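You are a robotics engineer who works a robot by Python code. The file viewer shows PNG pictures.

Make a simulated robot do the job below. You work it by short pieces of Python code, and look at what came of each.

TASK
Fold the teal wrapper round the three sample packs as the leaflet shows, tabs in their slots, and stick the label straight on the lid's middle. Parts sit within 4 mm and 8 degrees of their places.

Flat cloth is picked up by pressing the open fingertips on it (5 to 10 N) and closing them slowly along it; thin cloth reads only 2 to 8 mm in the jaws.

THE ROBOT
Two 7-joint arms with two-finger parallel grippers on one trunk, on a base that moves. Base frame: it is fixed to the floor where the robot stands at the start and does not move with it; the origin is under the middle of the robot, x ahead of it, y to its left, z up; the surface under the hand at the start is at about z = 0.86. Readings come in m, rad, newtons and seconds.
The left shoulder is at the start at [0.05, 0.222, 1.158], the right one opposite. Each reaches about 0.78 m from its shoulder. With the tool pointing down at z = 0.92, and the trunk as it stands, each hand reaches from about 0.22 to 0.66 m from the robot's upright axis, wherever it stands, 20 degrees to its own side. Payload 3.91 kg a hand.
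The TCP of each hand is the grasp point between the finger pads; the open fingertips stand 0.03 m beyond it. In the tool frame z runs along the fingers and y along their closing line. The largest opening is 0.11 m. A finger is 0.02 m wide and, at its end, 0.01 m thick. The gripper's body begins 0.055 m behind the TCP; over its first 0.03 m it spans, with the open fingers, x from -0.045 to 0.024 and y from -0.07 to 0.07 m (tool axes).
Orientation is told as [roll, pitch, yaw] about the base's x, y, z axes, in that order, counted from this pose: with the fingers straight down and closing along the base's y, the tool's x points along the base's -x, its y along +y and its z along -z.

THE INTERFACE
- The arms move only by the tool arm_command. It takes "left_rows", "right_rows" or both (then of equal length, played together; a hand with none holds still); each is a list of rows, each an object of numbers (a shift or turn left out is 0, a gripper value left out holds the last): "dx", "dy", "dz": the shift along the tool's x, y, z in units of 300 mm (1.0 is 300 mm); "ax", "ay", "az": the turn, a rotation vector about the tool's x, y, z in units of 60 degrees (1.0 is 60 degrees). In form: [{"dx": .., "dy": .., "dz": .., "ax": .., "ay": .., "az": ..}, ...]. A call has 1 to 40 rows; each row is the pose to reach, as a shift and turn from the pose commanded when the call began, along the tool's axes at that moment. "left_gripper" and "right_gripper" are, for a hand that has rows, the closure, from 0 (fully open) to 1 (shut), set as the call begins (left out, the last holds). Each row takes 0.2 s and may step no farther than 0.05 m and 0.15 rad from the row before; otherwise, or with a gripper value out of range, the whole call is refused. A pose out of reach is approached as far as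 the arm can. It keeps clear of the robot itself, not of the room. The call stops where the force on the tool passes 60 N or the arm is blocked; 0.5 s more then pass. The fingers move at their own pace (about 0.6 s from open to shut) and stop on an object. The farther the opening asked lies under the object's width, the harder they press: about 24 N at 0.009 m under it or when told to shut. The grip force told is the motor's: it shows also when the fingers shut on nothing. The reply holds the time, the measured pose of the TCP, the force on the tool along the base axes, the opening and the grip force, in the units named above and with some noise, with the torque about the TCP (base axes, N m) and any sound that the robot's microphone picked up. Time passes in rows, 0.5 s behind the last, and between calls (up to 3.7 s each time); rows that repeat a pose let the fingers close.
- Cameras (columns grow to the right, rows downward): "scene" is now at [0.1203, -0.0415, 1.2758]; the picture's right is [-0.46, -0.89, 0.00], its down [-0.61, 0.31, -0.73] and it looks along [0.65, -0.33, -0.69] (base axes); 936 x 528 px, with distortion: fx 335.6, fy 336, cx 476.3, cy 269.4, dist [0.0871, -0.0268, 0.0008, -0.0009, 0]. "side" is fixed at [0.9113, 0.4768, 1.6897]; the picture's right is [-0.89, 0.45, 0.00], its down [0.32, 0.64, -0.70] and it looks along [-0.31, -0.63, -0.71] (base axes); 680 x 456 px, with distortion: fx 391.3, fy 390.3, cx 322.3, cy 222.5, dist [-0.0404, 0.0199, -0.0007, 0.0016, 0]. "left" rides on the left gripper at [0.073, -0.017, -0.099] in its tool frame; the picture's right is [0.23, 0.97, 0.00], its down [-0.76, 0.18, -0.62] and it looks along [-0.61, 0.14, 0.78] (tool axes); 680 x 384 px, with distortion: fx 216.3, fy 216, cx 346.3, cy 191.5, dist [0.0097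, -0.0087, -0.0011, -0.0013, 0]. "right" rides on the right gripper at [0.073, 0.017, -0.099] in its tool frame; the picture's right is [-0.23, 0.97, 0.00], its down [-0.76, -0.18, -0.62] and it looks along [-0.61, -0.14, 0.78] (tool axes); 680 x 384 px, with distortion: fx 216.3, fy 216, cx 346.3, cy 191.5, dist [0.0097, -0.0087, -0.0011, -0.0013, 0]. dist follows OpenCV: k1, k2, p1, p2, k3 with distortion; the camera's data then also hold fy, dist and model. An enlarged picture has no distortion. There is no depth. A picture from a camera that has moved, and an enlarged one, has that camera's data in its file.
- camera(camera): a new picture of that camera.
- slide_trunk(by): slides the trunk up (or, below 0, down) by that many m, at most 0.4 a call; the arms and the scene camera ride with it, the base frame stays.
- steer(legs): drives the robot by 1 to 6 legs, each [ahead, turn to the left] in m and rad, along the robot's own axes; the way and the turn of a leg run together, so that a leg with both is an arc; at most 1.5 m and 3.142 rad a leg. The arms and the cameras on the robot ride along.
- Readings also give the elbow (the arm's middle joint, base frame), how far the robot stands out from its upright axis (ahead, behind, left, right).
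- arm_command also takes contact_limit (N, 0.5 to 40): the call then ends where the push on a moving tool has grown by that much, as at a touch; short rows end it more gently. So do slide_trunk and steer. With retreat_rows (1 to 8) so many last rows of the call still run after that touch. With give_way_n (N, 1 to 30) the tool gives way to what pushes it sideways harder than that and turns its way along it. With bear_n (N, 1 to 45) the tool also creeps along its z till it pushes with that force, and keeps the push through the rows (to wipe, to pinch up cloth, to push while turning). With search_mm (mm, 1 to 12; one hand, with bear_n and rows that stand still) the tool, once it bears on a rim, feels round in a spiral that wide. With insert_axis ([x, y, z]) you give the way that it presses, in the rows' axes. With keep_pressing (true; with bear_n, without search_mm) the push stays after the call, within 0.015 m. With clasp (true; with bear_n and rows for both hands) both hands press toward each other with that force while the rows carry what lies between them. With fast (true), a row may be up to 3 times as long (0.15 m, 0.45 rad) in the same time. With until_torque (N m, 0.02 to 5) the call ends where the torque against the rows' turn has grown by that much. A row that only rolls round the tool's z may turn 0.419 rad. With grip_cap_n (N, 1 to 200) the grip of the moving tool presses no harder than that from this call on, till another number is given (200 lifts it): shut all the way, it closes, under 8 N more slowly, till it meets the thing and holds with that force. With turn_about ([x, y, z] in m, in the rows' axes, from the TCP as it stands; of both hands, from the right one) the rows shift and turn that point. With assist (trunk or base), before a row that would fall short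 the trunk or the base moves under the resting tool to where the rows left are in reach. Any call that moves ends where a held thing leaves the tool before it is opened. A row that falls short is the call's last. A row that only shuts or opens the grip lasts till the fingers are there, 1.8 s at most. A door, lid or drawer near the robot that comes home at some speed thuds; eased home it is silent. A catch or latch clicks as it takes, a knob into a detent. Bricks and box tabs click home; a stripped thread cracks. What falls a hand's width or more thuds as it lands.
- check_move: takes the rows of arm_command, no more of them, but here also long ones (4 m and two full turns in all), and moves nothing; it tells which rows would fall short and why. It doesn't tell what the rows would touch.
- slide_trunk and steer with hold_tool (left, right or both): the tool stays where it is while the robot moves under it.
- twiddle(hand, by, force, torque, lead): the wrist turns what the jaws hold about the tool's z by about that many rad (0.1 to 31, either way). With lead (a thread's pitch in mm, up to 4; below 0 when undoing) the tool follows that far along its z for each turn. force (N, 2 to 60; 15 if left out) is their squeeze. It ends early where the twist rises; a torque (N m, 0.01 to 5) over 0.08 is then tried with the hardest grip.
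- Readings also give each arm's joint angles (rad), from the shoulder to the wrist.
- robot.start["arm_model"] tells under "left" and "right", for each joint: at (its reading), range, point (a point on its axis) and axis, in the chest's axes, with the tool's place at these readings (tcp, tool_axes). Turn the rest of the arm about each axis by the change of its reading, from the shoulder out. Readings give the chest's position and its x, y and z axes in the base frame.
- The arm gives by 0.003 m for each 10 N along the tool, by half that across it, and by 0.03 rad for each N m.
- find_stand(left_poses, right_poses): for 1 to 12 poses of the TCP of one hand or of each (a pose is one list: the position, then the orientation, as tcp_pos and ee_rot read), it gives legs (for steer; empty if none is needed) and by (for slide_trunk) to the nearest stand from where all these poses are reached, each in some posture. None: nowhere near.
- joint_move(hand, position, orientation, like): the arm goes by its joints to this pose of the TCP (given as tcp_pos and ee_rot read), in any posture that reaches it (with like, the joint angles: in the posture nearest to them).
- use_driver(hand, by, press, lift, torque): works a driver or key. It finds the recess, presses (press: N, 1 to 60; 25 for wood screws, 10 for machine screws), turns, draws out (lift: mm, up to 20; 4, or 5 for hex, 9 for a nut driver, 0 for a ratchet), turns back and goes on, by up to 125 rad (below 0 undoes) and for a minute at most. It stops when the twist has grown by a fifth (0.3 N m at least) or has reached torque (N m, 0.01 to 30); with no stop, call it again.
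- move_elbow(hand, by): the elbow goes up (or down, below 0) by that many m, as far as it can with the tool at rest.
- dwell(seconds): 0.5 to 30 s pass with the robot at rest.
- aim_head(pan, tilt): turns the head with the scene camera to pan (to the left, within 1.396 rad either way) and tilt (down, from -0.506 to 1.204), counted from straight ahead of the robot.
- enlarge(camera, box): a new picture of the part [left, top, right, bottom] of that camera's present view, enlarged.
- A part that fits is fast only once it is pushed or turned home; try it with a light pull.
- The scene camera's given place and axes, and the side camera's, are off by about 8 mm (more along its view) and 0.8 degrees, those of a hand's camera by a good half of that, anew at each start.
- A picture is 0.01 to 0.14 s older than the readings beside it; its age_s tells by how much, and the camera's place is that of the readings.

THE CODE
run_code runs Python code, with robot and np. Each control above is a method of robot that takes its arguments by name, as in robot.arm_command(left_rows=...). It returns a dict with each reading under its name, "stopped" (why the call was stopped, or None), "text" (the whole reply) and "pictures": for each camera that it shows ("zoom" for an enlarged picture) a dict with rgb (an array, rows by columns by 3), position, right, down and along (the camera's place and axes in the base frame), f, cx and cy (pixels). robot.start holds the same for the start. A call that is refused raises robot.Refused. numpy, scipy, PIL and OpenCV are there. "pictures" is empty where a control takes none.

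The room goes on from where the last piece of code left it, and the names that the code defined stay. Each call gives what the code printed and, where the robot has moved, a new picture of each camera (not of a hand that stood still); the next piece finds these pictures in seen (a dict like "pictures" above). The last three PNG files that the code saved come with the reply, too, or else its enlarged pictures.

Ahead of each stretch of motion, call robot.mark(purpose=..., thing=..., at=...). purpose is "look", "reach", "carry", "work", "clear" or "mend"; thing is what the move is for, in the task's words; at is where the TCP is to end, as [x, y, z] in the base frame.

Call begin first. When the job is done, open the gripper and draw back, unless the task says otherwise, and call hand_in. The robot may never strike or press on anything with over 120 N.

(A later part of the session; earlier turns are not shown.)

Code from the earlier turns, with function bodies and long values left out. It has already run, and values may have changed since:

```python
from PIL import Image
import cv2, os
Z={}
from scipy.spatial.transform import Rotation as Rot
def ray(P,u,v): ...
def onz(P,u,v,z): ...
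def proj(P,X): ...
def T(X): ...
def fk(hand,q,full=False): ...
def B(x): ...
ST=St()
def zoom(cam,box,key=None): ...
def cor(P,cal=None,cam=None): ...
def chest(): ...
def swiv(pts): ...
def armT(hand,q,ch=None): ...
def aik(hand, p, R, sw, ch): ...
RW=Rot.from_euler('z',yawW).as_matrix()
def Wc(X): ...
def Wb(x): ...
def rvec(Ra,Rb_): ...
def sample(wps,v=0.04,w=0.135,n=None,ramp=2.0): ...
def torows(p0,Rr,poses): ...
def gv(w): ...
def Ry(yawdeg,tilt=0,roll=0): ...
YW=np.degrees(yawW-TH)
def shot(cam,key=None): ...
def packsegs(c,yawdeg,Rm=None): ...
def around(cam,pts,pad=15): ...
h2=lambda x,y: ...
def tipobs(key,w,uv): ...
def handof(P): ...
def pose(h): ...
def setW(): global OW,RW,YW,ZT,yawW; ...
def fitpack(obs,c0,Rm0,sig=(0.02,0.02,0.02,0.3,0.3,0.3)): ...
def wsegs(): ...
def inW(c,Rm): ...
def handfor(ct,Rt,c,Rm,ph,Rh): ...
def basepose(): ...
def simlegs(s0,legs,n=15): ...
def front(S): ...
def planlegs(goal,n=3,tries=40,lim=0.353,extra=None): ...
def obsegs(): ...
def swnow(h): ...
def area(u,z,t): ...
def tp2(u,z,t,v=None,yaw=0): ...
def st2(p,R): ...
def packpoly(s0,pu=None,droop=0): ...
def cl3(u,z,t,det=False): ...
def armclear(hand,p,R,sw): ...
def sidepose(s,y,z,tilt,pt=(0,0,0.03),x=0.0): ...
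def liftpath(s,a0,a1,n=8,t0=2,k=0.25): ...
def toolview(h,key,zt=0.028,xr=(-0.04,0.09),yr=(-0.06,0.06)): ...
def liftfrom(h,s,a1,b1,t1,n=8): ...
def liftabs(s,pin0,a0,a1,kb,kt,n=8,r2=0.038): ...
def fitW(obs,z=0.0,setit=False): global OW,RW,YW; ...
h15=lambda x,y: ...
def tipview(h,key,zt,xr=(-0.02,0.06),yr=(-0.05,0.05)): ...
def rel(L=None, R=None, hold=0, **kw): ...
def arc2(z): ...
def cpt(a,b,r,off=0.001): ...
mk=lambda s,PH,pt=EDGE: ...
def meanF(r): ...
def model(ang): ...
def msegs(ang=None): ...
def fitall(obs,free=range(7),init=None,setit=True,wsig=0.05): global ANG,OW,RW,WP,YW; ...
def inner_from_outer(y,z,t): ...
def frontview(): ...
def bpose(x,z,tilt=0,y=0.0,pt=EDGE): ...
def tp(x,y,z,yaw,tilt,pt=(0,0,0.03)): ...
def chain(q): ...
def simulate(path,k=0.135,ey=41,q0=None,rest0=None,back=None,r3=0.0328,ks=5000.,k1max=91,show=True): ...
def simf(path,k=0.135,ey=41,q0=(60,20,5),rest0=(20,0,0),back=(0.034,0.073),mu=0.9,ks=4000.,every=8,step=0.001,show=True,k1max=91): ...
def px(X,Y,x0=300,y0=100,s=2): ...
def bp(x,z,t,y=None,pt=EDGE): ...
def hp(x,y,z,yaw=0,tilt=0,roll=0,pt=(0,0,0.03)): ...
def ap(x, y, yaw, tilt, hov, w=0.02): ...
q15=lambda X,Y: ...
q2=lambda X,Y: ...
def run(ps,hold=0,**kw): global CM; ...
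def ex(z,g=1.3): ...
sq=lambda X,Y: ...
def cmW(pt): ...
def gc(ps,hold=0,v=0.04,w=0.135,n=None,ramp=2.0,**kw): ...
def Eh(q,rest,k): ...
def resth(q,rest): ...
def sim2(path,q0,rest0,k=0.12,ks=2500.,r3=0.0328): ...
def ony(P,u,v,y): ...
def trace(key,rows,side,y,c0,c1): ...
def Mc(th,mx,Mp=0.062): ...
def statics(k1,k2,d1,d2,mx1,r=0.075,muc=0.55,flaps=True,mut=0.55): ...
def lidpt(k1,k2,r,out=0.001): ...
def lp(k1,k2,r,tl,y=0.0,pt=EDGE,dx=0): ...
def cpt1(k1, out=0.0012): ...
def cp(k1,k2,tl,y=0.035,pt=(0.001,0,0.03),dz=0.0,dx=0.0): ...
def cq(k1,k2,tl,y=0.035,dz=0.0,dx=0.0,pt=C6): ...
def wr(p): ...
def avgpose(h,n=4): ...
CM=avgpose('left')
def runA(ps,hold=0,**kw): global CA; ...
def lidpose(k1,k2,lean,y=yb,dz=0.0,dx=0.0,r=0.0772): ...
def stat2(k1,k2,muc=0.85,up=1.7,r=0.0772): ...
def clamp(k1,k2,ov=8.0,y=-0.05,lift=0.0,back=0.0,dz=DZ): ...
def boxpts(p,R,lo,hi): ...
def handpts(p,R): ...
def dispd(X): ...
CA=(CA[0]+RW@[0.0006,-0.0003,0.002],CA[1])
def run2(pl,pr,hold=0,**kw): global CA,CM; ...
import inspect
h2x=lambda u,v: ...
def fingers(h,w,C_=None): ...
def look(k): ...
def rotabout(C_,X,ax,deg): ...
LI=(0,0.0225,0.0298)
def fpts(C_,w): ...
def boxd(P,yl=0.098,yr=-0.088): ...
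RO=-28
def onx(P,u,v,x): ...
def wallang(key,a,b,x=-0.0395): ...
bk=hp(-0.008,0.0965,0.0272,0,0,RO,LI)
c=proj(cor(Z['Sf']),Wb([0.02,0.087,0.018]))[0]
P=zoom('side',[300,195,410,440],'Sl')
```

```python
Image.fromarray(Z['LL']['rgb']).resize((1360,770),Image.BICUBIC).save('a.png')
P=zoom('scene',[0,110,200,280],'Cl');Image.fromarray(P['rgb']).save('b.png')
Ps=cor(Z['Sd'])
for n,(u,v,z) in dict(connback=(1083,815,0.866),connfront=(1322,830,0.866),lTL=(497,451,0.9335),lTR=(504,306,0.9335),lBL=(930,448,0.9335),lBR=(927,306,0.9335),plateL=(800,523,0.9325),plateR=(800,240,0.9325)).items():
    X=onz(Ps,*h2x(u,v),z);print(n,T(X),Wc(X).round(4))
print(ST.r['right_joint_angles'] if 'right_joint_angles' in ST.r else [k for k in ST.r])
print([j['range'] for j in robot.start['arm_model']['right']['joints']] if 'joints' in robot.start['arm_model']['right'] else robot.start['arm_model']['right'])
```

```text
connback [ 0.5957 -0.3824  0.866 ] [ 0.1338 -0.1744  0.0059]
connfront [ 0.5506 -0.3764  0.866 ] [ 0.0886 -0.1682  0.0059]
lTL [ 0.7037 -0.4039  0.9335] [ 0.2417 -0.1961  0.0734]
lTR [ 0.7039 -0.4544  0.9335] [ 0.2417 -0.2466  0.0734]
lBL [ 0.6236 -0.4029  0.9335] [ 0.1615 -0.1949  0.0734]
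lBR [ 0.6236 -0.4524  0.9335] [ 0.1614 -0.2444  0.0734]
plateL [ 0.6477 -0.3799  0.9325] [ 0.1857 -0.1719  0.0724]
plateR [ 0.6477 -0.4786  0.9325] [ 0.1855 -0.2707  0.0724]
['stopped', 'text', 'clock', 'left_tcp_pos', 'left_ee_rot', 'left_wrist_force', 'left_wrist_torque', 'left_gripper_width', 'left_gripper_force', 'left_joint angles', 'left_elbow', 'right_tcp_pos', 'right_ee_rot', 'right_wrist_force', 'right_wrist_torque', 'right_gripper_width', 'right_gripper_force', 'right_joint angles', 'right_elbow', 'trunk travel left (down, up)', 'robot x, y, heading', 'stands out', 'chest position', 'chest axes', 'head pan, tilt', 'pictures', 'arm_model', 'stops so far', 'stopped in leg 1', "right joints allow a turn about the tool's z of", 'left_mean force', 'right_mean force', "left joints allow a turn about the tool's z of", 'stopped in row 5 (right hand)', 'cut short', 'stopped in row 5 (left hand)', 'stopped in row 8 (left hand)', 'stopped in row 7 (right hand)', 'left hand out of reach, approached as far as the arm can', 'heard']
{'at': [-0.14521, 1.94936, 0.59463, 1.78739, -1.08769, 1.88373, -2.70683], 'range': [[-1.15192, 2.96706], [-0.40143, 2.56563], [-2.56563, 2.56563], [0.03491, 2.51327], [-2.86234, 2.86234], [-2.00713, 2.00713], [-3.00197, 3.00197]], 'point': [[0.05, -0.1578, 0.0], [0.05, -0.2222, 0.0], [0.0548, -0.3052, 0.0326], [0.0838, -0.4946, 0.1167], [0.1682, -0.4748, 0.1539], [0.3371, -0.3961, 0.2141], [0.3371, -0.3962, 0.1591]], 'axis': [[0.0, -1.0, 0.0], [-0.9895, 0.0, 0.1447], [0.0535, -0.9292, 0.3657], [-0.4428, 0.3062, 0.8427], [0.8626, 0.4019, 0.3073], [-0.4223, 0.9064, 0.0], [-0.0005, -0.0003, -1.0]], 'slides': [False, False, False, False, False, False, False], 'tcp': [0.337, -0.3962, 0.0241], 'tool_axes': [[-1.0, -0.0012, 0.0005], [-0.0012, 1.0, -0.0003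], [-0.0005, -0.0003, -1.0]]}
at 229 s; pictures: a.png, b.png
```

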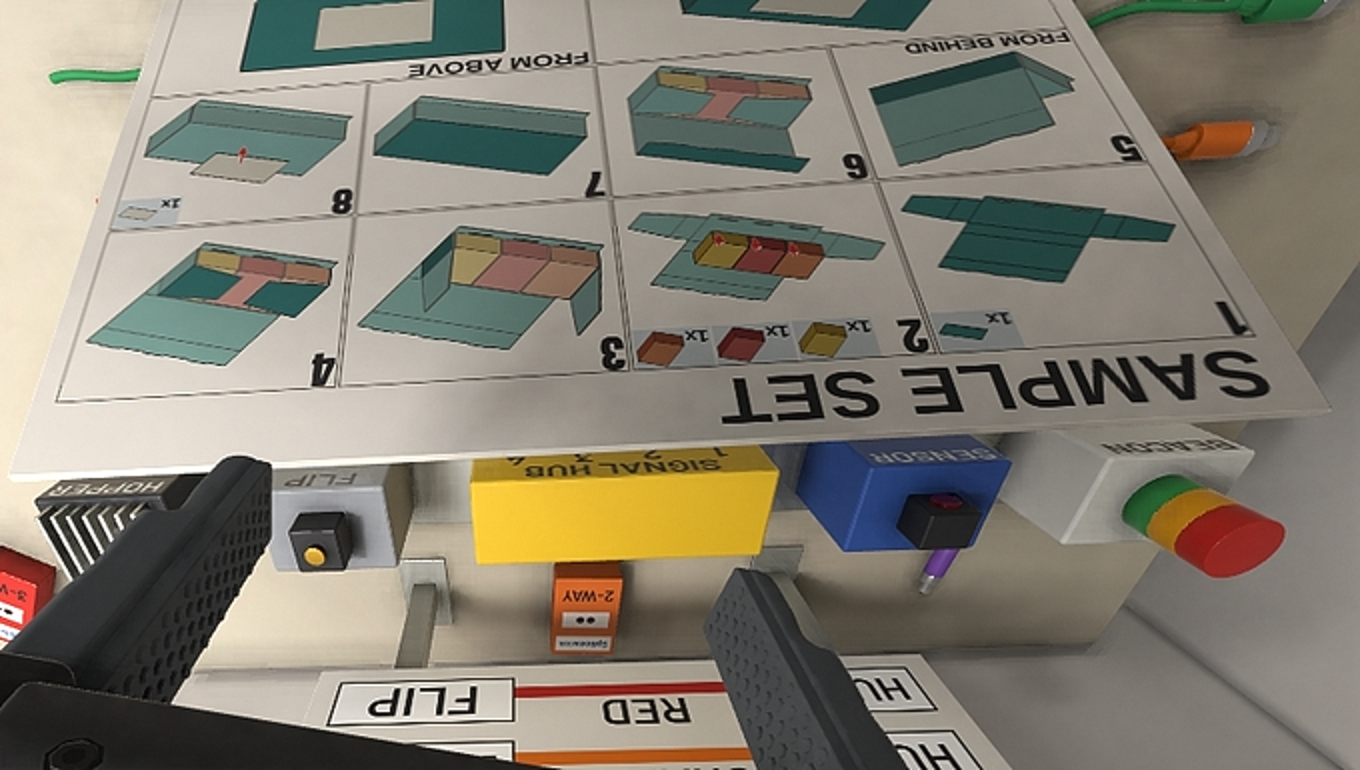

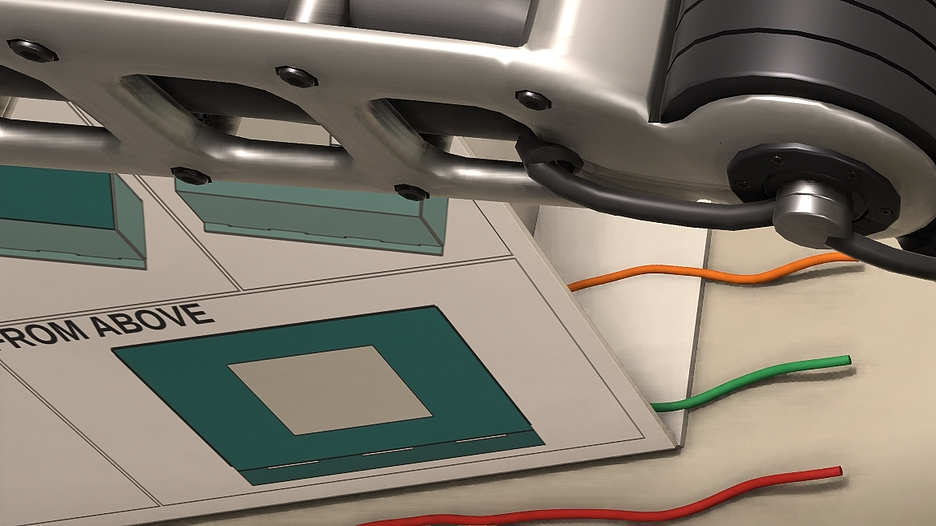

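```python
Hm=cv2.getPerspectiveTransform(np.float32([(111,349),(435,306),(531,430),(236,470)]),np.float32([(43.7,86.7),(43.7,-86.7),(-43.7,-86.7),(-43.7,86.7)]))
q=cv2.perspectiveTransform(np.float32([[(228,364),(372,346),(433,416),(295,435)]]),Hm)[0];print(q.round(1),q.mean(0))
def hq(x,y,z,yaw,pitch,side=1,roll=0,pt=(0,0,0.03)):
    a,p=np.radians([yaw,pitch]);zt=np.array([np.cos(p)*np.cos(a),np.cos(p)*np.sin(a),-np.sin(p)]);xt=side*np.array([-np.sin(a),np.cos(a),0.])
    R=RW@np.stack([xt,np.cross(zt,xt),zt],1)@Rot.from_euler('z',roll,degrees=True).as_matrix();return (Wb([x,y,z])-R@np.array(pt),R)
print(YW,ST.r['right_joint angles'],swnow('right'))
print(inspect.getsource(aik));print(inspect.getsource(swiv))
for side in(1,-1):
  for nm,C_ in(('pick',hq(0.174,-0.22,0.075,0,12,side)),('place',hq(0,-0.028,0.052,90,14,side))):
    for sw in(20,35,50,65,80,95,110):
        o=aik('right',*C_,np.radians(sw),chest())
        for q,m in o:
            pts,_=armT('right',q);print(side,nm,sw,q.round(2),round(m.min(),2),'elbow',Wc(pts[3]).round(3),'wrist',Wc(pts[5]).round(3))
```

```text
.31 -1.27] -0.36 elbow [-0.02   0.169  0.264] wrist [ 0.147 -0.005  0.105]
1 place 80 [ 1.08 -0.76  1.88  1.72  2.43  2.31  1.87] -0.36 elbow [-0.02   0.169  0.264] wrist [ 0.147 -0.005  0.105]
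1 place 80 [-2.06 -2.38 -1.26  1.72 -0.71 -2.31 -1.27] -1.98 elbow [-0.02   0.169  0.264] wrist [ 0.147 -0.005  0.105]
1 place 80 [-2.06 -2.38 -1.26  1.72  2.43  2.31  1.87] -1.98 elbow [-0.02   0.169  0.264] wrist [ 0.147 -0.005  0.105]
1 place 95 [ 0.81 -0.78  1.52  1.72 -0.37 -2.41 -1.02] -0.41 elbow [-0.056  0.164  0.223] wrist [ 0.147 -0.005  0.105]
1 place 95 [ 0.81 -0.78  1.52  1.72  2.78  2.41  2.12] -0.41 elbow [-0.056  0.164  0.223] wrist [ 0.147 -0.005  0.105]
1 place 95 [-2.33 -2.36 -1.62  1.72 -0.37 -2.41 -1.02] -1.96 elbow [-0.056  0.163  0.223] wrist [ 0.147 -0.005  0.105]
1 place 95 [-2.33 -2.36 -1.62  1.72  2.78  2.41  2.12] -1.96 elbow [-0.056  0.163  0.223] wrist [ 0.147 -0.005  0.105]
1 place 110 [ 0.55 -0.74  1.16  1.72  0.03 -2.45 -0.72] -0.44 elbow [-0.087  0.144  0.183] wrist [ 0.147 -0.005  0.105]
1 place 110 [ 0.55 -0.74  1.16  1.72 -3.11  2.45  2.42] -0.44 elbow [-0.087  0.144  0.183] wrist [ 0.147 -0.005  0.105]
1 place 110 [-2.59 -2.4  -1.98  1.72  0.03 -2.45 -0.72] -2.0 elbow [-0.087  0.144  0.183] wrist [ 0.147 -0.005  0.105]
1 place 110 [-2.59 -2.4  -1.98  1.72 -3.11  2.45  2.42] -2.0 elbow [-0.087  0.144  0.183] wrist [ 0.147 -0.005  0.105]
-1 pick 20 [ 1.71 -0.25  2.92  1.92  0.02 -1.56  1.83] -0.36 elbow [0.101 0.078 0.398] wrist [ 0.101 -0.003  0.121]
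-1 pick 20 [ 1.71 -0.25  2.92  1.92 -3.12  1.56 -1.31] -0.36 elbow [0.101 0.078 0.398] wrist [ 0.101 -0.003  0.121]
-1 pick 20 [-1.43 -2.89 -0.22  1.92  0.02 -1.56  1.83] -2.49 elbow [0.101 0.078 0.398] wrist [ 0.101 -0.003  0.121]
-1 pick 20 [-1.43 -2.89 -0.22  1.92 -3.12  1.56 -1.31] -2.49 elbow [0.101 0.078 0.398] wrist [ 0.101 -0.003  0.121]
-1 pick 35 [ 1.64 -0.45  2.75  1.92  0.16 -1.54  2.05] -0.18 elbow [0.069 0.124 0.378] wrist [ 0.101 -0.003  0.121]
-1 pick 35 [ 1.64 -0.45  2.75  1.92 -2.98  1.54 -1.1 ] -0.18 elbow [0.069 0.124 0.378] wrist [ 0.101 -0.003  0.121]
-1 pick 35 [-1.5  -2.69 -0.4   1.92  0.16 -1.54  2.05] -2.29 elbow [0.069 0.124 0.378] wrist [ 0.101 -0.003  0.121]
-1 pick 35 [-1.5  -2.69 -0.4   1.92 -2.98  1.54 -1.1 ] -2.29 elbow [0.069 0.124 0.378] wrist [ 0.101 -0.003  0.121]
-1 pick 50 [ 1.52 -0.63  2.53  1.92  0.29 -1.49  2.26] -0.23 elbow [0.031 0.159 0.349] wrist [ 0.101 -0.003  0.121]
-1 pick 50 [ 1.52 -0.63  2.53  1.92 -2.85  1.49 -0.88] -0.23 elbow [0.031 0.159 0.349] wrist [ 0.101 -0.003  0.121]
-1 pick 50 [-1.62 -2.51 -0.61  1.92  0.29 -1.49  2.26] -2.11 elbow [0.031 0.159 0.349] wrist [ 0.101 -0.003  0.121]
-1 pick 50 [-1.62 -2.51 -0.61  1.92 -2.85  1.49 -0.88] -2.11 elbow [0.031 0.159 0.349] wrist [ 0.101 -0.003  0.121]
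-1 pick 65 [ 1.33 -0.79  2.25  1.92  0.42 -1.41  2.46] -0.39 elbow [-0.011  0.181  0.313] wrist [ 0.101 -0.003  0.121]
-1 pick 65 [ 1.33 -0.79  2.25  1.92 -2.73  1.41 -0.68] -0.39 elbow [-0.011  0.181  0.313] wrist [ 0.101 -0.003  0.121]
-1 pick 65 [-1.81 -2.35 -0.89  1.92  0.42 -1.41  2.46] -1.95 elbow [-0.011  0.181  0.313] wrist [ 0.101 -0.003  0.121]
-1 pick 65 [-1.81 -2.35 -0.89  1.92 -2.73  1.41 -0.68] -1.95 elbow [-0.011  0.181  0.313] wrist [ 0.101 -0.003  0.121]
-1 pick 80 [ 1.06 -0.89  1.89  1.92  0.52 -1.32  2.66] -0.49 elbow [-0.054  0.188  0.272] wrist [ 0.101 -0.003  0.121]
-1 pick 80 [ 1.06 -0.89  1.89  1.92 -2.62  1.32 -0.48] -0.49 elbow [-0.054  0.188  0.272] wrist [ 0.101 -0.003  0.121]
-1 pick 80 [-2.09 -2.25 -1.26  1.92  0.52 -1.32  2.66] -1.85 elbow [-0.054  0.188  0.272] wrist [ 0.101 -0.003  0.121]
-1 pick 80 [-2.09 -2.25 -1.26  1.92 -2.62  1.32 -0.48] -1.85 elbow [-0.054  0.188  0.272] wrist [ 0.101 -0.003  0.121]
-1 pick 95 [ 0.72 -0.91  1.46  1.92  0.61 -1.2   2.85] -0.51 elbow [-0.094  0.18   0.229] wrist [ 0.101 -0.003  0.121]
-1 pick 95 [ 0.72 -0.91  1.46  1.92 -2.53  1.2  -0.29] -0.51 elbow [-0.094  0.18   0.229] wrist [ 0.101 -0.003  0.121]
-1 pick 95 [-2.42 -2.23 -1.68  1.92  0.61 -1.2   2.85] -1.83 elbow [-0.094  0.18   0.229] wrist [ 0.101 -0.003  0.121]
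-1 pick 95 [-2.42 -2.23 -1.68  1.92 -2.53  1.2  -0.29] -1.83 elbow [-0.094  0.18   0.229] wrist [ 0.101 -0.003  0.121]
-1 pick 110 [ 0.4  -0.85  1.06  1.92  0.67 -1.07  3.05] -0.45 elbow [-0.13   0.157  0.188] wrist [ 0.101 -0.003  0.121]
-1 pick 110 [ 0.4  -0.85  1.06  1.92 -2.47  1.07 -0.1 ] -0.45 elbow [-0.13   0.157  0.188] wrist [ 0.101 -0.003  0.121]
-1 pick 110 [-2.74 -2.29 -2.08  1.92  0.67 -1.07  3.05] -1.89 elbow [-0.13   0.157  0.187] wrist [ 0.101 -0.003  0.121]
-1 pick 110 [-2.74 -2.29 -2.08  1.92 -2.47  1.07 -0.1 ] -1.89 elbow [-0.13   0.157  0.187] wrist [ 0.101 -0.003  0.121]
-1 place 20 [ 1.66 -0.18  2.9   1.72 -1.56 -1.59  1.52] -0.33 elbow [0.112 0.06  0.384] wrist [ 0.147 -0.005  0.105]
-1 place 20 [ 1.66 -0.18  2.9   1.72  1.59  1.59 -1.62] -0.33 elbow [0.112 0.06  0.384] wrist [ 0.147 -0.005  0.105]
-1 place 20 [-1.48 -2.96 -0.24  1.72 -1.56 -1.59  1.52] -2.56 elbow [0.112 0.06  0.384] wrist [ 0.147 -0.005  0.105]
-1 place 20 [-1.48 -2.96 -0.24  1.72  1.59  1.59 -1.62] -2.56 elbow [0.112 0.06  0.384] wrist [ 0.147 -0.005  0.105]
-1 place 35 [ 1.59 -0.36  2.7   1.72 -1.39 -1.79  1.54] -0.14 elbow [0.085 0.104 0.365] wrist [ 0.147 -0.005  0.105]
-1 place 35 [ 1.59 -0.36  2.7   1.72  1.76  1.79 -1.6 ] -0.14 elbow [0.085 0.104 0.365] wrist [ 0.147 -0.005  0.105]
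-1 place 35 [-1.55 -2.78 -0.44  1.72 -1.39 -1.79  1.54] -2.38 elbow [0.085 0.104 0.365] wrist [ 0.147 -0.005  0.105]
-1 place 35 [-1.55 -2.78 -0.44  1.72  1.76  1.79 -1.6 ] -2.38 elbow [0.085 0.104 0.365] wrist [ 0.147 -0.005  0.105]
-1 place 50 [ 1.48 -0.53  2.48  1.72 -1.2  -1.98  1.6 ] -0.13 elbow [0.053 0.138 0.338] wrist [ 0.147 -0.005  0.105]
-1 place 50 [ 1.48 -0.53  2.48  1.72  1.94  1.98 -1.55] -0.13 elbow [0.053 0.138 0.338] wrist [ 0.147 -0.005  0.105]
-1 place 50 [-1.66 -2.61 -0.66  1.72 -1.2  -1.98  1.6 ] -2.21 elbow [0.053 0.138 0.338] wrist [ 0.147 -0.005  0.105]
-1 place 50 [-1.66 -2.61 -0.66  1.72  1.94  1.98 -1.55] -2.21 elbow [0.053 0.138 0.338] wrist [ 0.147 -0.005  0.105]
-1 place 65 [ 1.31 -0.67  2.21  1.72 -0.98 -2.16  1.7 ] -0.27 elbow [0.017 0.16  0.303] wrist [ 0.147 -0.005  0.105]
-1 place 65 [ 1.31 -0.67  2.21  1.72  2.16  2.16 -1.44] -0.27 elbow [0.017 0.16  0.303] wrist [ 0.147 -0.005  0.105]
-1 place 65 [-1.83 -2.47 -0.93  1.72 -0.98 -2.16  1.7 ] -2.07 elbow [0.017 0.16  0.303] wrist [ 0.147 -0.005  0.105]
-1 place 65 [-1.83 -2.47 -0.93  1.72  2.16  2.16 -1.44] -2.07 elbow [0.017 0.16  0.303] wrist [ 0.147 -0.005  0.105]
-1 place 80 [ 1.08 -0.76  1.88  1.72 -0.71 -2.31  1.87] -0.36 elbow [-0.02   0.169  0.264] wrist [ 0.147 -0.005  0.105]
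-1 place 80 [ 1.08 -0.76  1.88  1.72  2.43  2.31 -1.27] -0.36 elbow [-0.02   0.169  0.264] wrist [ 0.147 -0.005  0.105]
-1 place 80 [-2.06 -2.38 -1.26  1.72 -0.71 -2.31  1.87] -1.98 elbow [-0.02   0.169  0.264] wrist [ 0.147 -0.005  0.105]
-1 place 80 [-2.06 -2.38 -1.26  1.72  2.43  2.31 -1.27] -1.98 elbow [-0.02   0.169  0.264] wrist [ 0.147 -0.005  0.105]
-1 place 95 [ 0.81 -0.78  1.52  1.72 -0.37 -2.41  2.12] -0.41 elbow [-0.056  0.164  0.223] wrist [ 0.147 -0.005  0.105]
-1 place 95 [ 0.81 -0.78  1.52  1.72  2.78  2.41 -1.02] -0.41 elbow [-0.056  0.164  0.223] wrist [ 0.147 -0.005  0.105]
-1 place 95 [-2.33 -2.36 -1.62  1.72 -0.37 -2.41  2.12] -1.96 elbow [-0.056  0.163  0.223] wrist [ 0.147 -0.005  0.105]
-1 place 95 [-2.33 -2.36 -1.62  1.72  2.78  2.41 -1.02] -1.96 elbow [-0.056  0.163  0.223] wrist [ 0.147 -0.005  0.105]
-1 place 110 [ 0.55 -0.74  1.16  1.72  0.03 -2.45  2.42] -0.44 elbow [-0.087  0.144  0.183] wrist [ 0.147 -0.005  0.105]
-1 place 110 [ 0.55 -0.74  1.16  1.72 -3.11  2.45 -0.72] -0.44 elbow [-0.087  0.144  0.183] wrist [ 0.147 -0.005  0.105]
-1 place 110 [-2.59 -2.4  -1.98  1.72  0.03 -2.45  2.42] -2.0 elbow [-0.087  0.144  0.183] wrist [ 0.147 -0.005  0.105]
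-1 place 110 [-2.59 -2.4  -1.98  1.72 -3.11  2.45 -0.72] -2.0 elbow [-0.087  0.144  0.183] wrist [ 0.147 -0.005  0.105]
at 229 s; pictures: none, as the robot has not moved
```

```python
print(q.round(1) if False else cv2.perspectiveTransform(np.float32([[(228,364),(372,346),(433,416),(295,435)]]),Hm)[0].round(1).tolist())
print(YW,ST.r['right_joint angles'],swnow('right'),swnow('left'))
for side in(1,-1):
  for nm,C_ in(('pick',hq(0.174,-0.22,0.075,0,12,side)),('place',hq(0,-0.028,0.052,90,14,side))):
    for sw in(-50,-80,-110,-140):
        for q,m in aik('right',*C_,np.radians(sw),chest()):
            if m.min()>-0.05:
                pts,_=armT('right',q);print(side,nm,sw,q.round(2),round(m.min(),2),'elb',Wc(B(pts[3])).round(3),'wr',Wc(B(pts[5])).round(3))
```

```text
[[25.600000381469727, 38.20000076293945], [24.899999618530273, -39.900001525878906], [-25.0, -41.0], [-25.299999237060547, 38.79999923706055]]
0.14582614715810038 [1.484, 0.565, -1.946, 1.84, -1.379, 0.911, -0.562] -77.81876335869116 83.05548769947453
1 pick -50 [ 1.52  0.7  -2.53  1.92 -0.56 -1.27 -2.28] 0.04 elb [-0.097 -0.388  0.349] wr [-0.041 -0.22   0.121]
1 pick -50 [ 1.52  0.7  -2.53  1.92  2.58  1.27  0.86] 0.04 elb [-0.097 -0.388  0.349] wr [-0.041 -0.22   0.121]
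1 pick -80 [ 1.01  0.94 -1.83  1.92 -0.69 -1.01 -2.67] 0.34 elb [-0.178 -0.424  0.272] wr [-0.041 -0.22   0.121]
1 pick -80 [ 1.01  0.94 -1.83  1.92  2.45  1.01  0.48] 0.41 elb [-0.178 -0.424  0.272] wr [-0.041 -0.22   0.121]
1 pick -110 [ 0.33  0.87 -0.97  1.92  2.44  0.73  0.04] 0.42 elb [-0.257 -0.4    0.188] wr [-0.041 -0.22   0.121]
1 pick -140 [-0.02  0.54 -0.42  1.92 -0.46 -0.48  2.54] 0.46 elb [-0.312 -0.321  0.118] wr [-0.041 -0.22   0.121]
1 pick -140 [-0.02  0.54 -0.42  1.92  2.68  0.48 -0.6 ] 0.18 elb [-0.312 -0.321  0.118] wr [-0.041 -0.22   0.121]
1 place -50 [ 1.47  0.69 -2.46  1.72 -2.59 -0.77 -1.16] 0.1 elb [-0.095 -0.384  0.338] wr [ 0.    -0.241  0.105]
1 place -50 [ 1.47  0.69 -2.46  1.72  0.55  0.77  1.98] 0.1 elb [-0.095 -0.384  0.338] wr [ 0.    -0.241  0.105]
1 place -80 [ 1.    0.89 -1.77  1.72  2.91 -0.71 -0.57] -0.04 elb [-0.168 -0.415  0.264] wr [ 0.    -0.241  0.105]
1 place -80 [ 1.    0.89 -1.77  1.72 -0.24  0.71  2.58] 0.43 elb [-0.168 -0.415  0.264] wr [ 0.    -0.241  0.105]
1 place -110 [ 0.41  0.81 -0.97  1.72  2.24 -0.93 -0.1 ] 0.62 elb [-0.235 -0.39   0.183] wr [ 0.    -0.241  0.105]
1 place -110 [ 0.41  0.81 -0.97  1.72 -0.9   0.93  3.04] -0.04 elb [-0.235 -0.39   0.183] wr [ 0.    -0.241  0.105]
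1 place -140 [ 0.1   0.51 -0.42  1.72  1.81 -1.29  0.1 ] 0.72 elb [-0.278 -0.317  0.116] wr [ 0.    -0.241  0.105]
1 place -140 [ 0.1   0.51 -0.42  1.72 -1.33  1.29 -3.05] -0.04 elb [-0.278 -0.317  0.116] wr [ 0.    -0.241  0.105]
-1 pick -50 [ 1.52  0.7  -2.53  1.92 -0.56 -1.27  0.86] 0.04 elb [-0.097 -0.388  0.349] wr [-0.041 -0.22   0.121]
-1 pick -50 [ 1.52  0.7  -2.53  1.92  2.58  1.27 -2.28] 0.04 elb [-0.097 -0.388  0.349] wr [-0.041 -0.22   0.121]
-1 pick -80 [ 1.01  0.94 -1.83  1.92 -0.69 -1.01  0.48] 0.6 elb [-0.178 -0.424  0.272] wr [-0.041 -0.22   0.121]
-1 pick -80 [ 1.01  0.94 -1.83  1.92  2.45  1.01 -2.67] 0.34 elb [-0.178 -0.424  0.272] wr [-0.041 -0.22   0.121]
-1 pick -110 [ 0.33  0.87 -0.97  1.92 -0.7  -0.73  0.04] 0.6 elb [-0.257 -0.4    0.188] wr [-0.041 -0.22   0.121]
-1 pick -140 [-0.02  0.54 -0.42  1.92 -0.46 -0.48 -0.6 ] 0.6 elb [-0.312 -0.321  0.118] wr [-0.041 -0.22   0.121]
-1 pick -140 [-0.02  0.54 -0.42  1.92  2.68  0.48  2.54] 0.18 elb [-0.312 -0.321  0.118] wr [-0.041 -0.22   0.121]
-1 place -50 [ 1.47  0.69 -2.46  1.72 -2.59 -0.77  1.98] 0.1 elb [-0.095 -0.384  0.338] wr [ 0.    -0.241  0.105]
-1 place -50 [ 1.47  0.69 -2.46  1.72  0.55  0.77 -1.16] 0.1 elb [-0.095 -0.384  0.338] wr [ 0.    -0.241  0.105]
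-1 place -80 [ 1.    0.89 -1.77  1.72  2.91 -0.71  2.58] -0.04 elb [-0.168 -0.415  0.264] wr [ 0.    -0.241  0.105]
-1 place -80 [ 1.    0.89 -1.77  1.72 -0.24  0.71 -0.57] 0.79 elb [-0.168 -0.415  0.264] wr [ 0.    -0.241  0.105]
-1 place -110 [ 0.41  0.81 -0.97  1.72  2.24 -0.93  3.04] -0.04 elb [-0.235 -0.39   0.183] wr [ 0.    -0.241  0.105]
-1 place -110 [ 0.41  0.81 -0.97  1.72 -0.9   0.93 -0.1 ] 0.79 elb [-0.235 -0.39   0.183] wr [ 0.    -0.241  0.105]
-1 place -140 [ 0.1   0.51 -0.42  1.72  1.81 -1.29 -3.05] -0.04 elb [-0.278 -0.317  0.116] wr [ 0.    -0.241  0.105]
-1 place -140 [ 0.1   0.51 -0.42  1.72 -1.33  1.29  0.1 ] 0.72 elb [-0.278 -0.317  0.116] wr [ 0.    -0.241  0.105]
at 229 s; pictures: none, as the robot has not moved
```

```python
def fkb(h,q):
    c,C=chest();t,Rt=fk(h,q);return (c+C@t,C@Rt)
def ikn(h,C_,sw,like):
    o=aik(h,*C_,np.radians(sw),chest());return min(o,key=lambda a:np.abs(a[0]-like).sum())[0]
def hpts2(C_,w):
    p,R=C_;return np.array([Wc(X) for X in np.vstack([boxpts(p,R,(-.024,-.062,-.103),(.024,.062,-.055)),boxpts(p,R,(-.045,-.019,-.103),(0,.019,-.055)),boxpts(p,R,(.06,-.02,-.125),(.095,.04,-.09)),boxpts(p,R,(-.04,-.04,-.14),(.04,.04,-.1)),boxpts(p,R,(-.055,-.055,-.24),(.055,.055,-.14)),boxpts(p,R,(-.01,-w/2-.02,-.055),(.01,w/2+.02,-.005)),boxpts(p,R,(-.01,-w/2-.016,-.005),(.01,w/2+.016,.005)),boxpts(p,R,(-.01,-w/2-.01,.005),(.01,w/2+.01,.03))])])
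def aabb(P,lo,hi): return float(np.linalg.norm(np.maximum(0,np.maximum(np.array(lo)-P,P-np.array(hi))),axis=1).min())
def clr(C_,w):
    P=hpts2(C_,w);return [round(1e3*x) for x in(aabb(P,(-.055,-.089,-1),(.0442,.089,.0372)),aabb(P,(.185,-.28,-1),(.305,-.158,.075)),aabb(P,(.161,-.246,.072),(.19,-.194,.077)),aabb(P,(.075,-.183,-1),(.136,-.159,.017)),aabb(P,(-.07,-.35,-1),(-.025,-.28,.017)),P[:,2].min())]
q0=np.array(ST.r['right_joint angles'])
PRE=hq(0.140,-0.2203,0.0822,0,12,-1);PICK=hq(0.174,-0.2203,0.075,0,12,-1)
up=(CA[0]+RW@np.array([0.003,-0.004,0.022]),CA[1]);up2=(CA[0]+RW@np.array([0.004,-0.025,0.05]),CA[1])
qa=ikn('right',up2,-78,q0);qb=ikn('right',hq(0.125,-0.2203,0.10,0,14,-1),-85,np.array([1.01,0.94,-1.83,1.92,-0.69,-1.01,0.48]));print(qa.round(2),qb.round(2))
mid=[fkb('right',qa+(qb-qa)*s) for s in np.linspace(0,1,9)]
for C_ in mid: print((Wc(C_[0]+C_[1]@np.array([0,0,.03]))*1e3).round(),(RW.T@C_[1][:,2]).round(2),clr(C_,0.03))
print(clr(PRE,0.03),clr(PICK,0.03))
```

```text
[ 1.59  0.67 -1.91  1.91 -1.28  1.   -0.61] [ 0.84  1.1  -1.65  2.15 -0.66 -1.02  0.31]
[ 19. -56.  85.] [-0.16  0.39 -0.91] [40, 124, 127, 116, 202, 77]
[ 22. -14.  92.] [-0.09  0.63 -0.77] [43, 132, 133, 127, 214, 80]
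[ 37.  12. 108.] [ 0.04  0.79 -0.61] [55, 137, 133, 123, 188, 91]
[ 61.  18. 125.] [ 0.23  0.87 -0.44] [72, 133, 132, 116, 157, 104]
[ 90.   2. 137.] [ 0.44  0.84 -0.31] [69, 116, 118, 105, 134, 103]
[117. -33. 141.] [ 0.65  0.73 -0.22] [63, 103, 98, 93, 124, 95]
[136. -85. 134.] [ 0.83  0.53 -0.18] [65, 81, 87, 75, 121, 85]
[ 140. -150.  119.] [ 0.94  0.28 -0.2 ] [81, 51, 42, 64, 93, 73]
[ 125. -220.  100.] [ 0.97 -0.   -0.24] [92, 65, 42, 64, 66, 60]
[81, 46, 22, 40, 47, 39] [79, 11, 0, 20, 45, 32]
at 229 s; pictures: none, as the robot has not moved
```

```python
tip=lambda C_:Wc(C_[0]+C_[1]@np.array([0,0,.03]))
def attip(X,R): return (Wb(X)-R@np.array([0,0,.03]),R)
t0,t1=tip(mid[0]),tip(mid[-1])
def transit(k):
    m=[attip((1-k)*tip(C_)+k*(t0+(t1-t0)*s+np.array([0,0,0.03*np.sin(np.pi*s)])),C_[1]) for C_,s in zip(mid,np.linspace(0,1,9))]
    return [up,up2]+m[1:-1]+[hq(0.128,-0.2203,0.095,0,13,-1),PRE]
rest=[PICK,hq(0.170,-0.2203,0.10,0,19,-1),hq(0.14,-0.17,0.115,22,19,-1),hq(0.10,-0.10,0.11,50,19,-1),hq(0.04,-0.05,0.09,78,19,-1),hq(0,-0.026,0.062,90,19,-1),hq(0,-0.06,0.07,90,19,-1)]
for k in(0,0.3,0.6):
    wp=transit(k);pa=sample([CA]+wp,v=0.035,w=0.13)
    print(k,len(pa),robot.check_move(right_rows=torows(*CA,pa))['text'],'| all:',robot.check_move(right_rows=torows(*CA,wp+rest))['text'])
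    print(np.array([clr(C_,0.06) for C_ in pa[3:]]).min(0),[(tip(C_)*1e3).round().tolist() for C_ in pa[:5]],[clr(C_,0.06)[0] for C_ in pa[:6]])
print([clr(C_,0.004) for C_ in rest])
```

```text
0 27 every row is in reach | all: every row is in reach
[40 46 22 36 47 39] [[16.0, -32.0, 43.0], [18.0, -41.0, 67.0], [19.0, -54.0, 86.0], [19.0, -40.0, 88.0], [20.0, -21.0, 91.0]] [2, 23, 40, 40, 40, 42]
0.3 27 every row is in reach | all: every row is in reach
[41 46 22 36 47 39] [[16.0, -32.0, 43.0], [18.0, -41.0, 67.0], [19.0, -54.0, 86.0], [20.0, -46.0, 90.0], [23.0, -36.0, 92.0]] [2, 23, 40, 41, 43, 45]
0.6 27 every row is in reach | all: every row is in reach
[43 46 22 36 47 39] [[16.0, -32.0, 43.0], [18.0, -40.0, 67.0], [19.0, -56.0, 87.0], [22.0, -54.0, 91.0], [26.0, -52.0, 94.0]] [2, 23, 41, 43, 45, 48]
[[79, 11, 0, 20, 45, 32], [101, 23, 12, 54, 88, 69], [107, 53, 36, 77, 97, 84], [75, 96, 78, 66, 106, 79], [41, 80, 56, 53, 95, 59], [13, 90, 67, 47, 70, 31], [21, 90, 66, 54, 70, 39]]
at 229 s; pictures: scene, side
```

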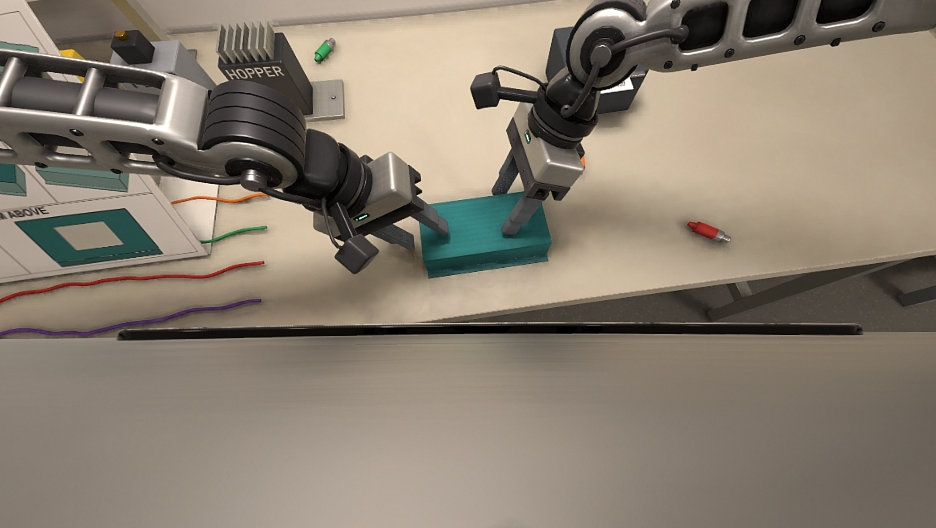

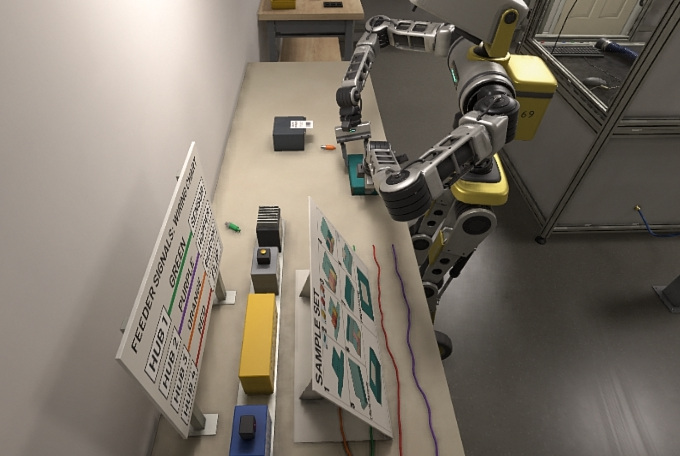

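```python
u1=(CA[0]+RW@np.array([0.002,0,0.004]),CA[1]);u2=(CA[0]+RW@np.array([0.004,-0.003,0.018]),CA[1])
robot.mark(purpose='clear',thing='lid of the teal wrapper',at=[float(x) for x in u2[0]])
r=runA(sample([CA,u1,u2],v=0.005,ramp=1.5))
P=zoom('left',[350,75,430,125],'L26z');Image.fromarray(np.clip(P['rgb']*1.5,0,255).astype(np.uint8)).resize((P['rgb'].shape[1]*2,P['rgb'].shape[0]*2),Image.BICUBIC).save('a.png')
P=zoom('scene',[400,190,580,295],'C26');Image.fromarray(P['rgb']).save('b.png')
```

```text
t 230.2 stopped: None
right T [ 0.4855 -0.252   0.9398] rot [-0.187, 0.392, -2.063] F [0.2, -0.3, -0.1] M [0.02, 0.02, -0.02] w 0.0597 gf 0.0 elb [ 0.3938 -0.5635  1.2192]
  > right joints allow a turn about the tool's z of: [4.014, -2.443]
  > stops so far: 1
{}
A edge [ 18.9 -23.2  56.7] cmd-meas [ 0.1 -2.1  0.1]
at 230 s; pictures: scene, right, side, a.png, b.png
```

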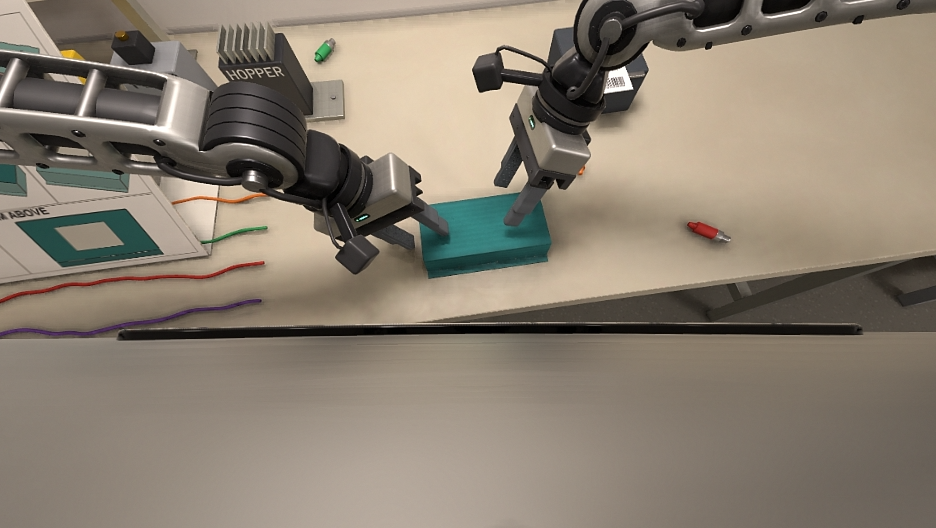

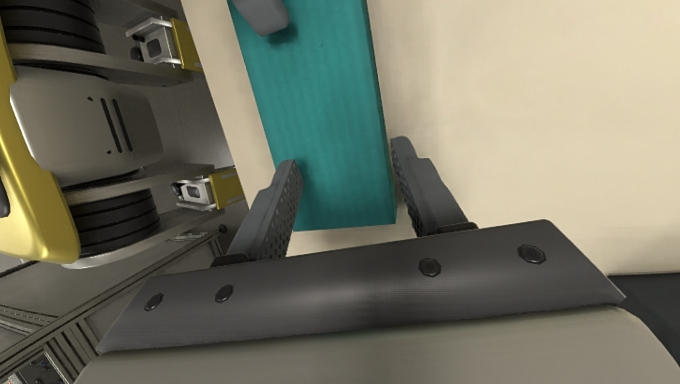

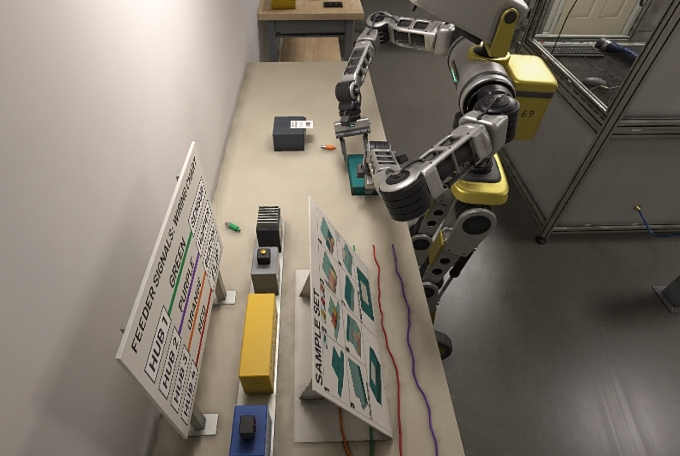

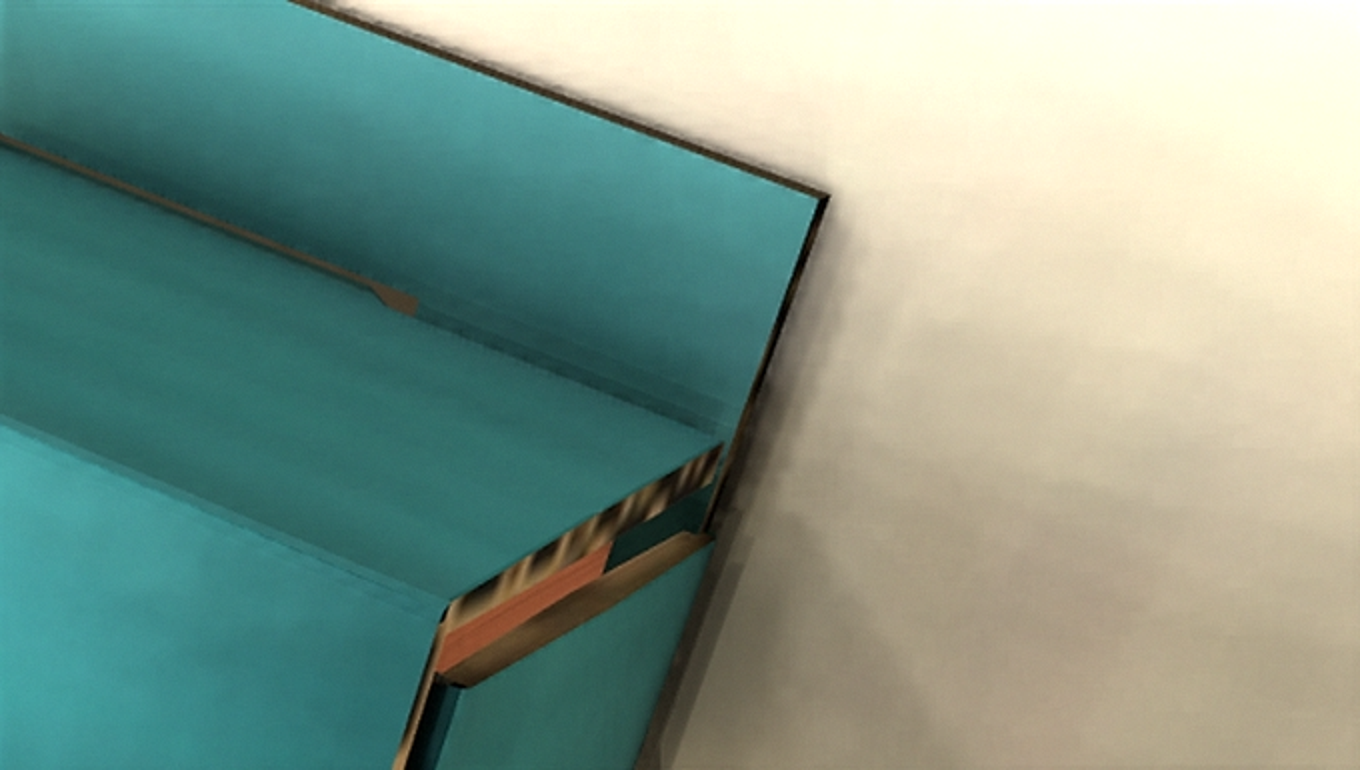

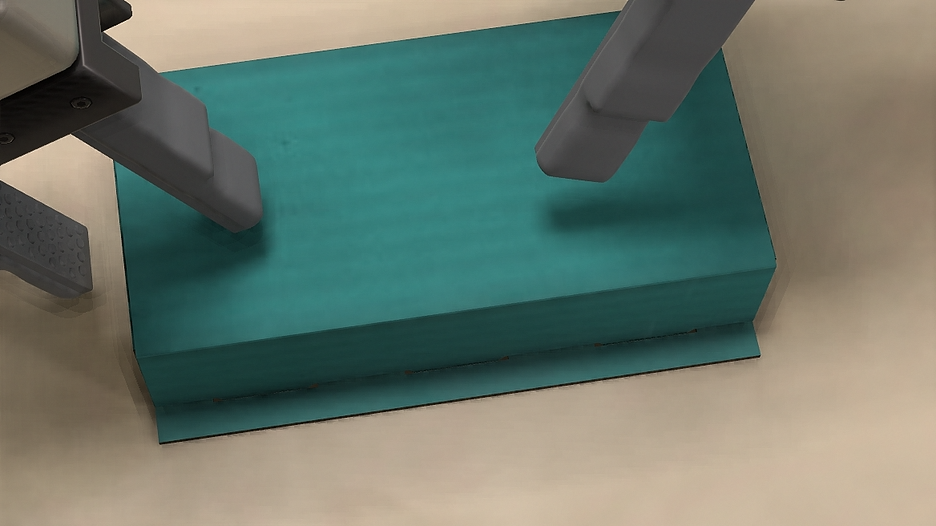

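```python
wp=transit(0.6)[1:]
wp[0]=(CA[0]+RW@np.array([0.001,-0.018,0.030]),CA[1])
pa=sample([CA]+wp,v=0.035,w=0.13)
t=robot.check_move(right_rows=torows(*CA,pa))['text'];print(len(pa),t,np.array([clr(C_,0.06) for C_ in pa]).min(0))
if t.startswith('every'):
    robot.mark(purpose='reach',thing='label',at=[float(x) for x in PICK[0]])
    r=runA(pa,right_gripper=gv(0.026))
    print(r['right_joint angles'])
P=zoom('right',[240,80,480,216],'R30');Image.fromarray(P['rgb']).resize((P['rgb'].shape[1]*2,P['rgb'].shape[0]*2),Image.BICUBIC).save('a.png')
P=zoom('side',[270,103,350,157],'S30');Image.fromarray(P['rgb']).resize((P['rgb'].shape[1]*2,P['rgb'].shape[0]*2),Image.BICUBIC).save('c.png')
P=zoom('scene',[540,30,740,142],'C30');Image.fromarray(P['rgb']).save('b.png')
```

```text
26 every row is in reach [18 46 22 36 47 39]
t 235.9 stopped: None
right T [ 0.5719 -0.4281  0.9473] rot [-1.359, 0.0, 1.138] F [0.2, -0.4, 0.4] M [0.02, 0.02, -0.04] w 0.0255 gf 0.1 elb [ 0.1141 -0.5276  0.9777]
  > right joints allow a turn about the tool's z of: [2.443, -3.316]
  > stops so far: 1
{}
A edge [ 139.6 -228.2   81.6] cmd-meas [-0.1 -1.6  0.6]
[-0.155, 0.552, -0.353, 2.044, -0.445, -0.49, -0.653]
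at 236 s; pictures: scene, right, side, a.png, c.png, b.png
```

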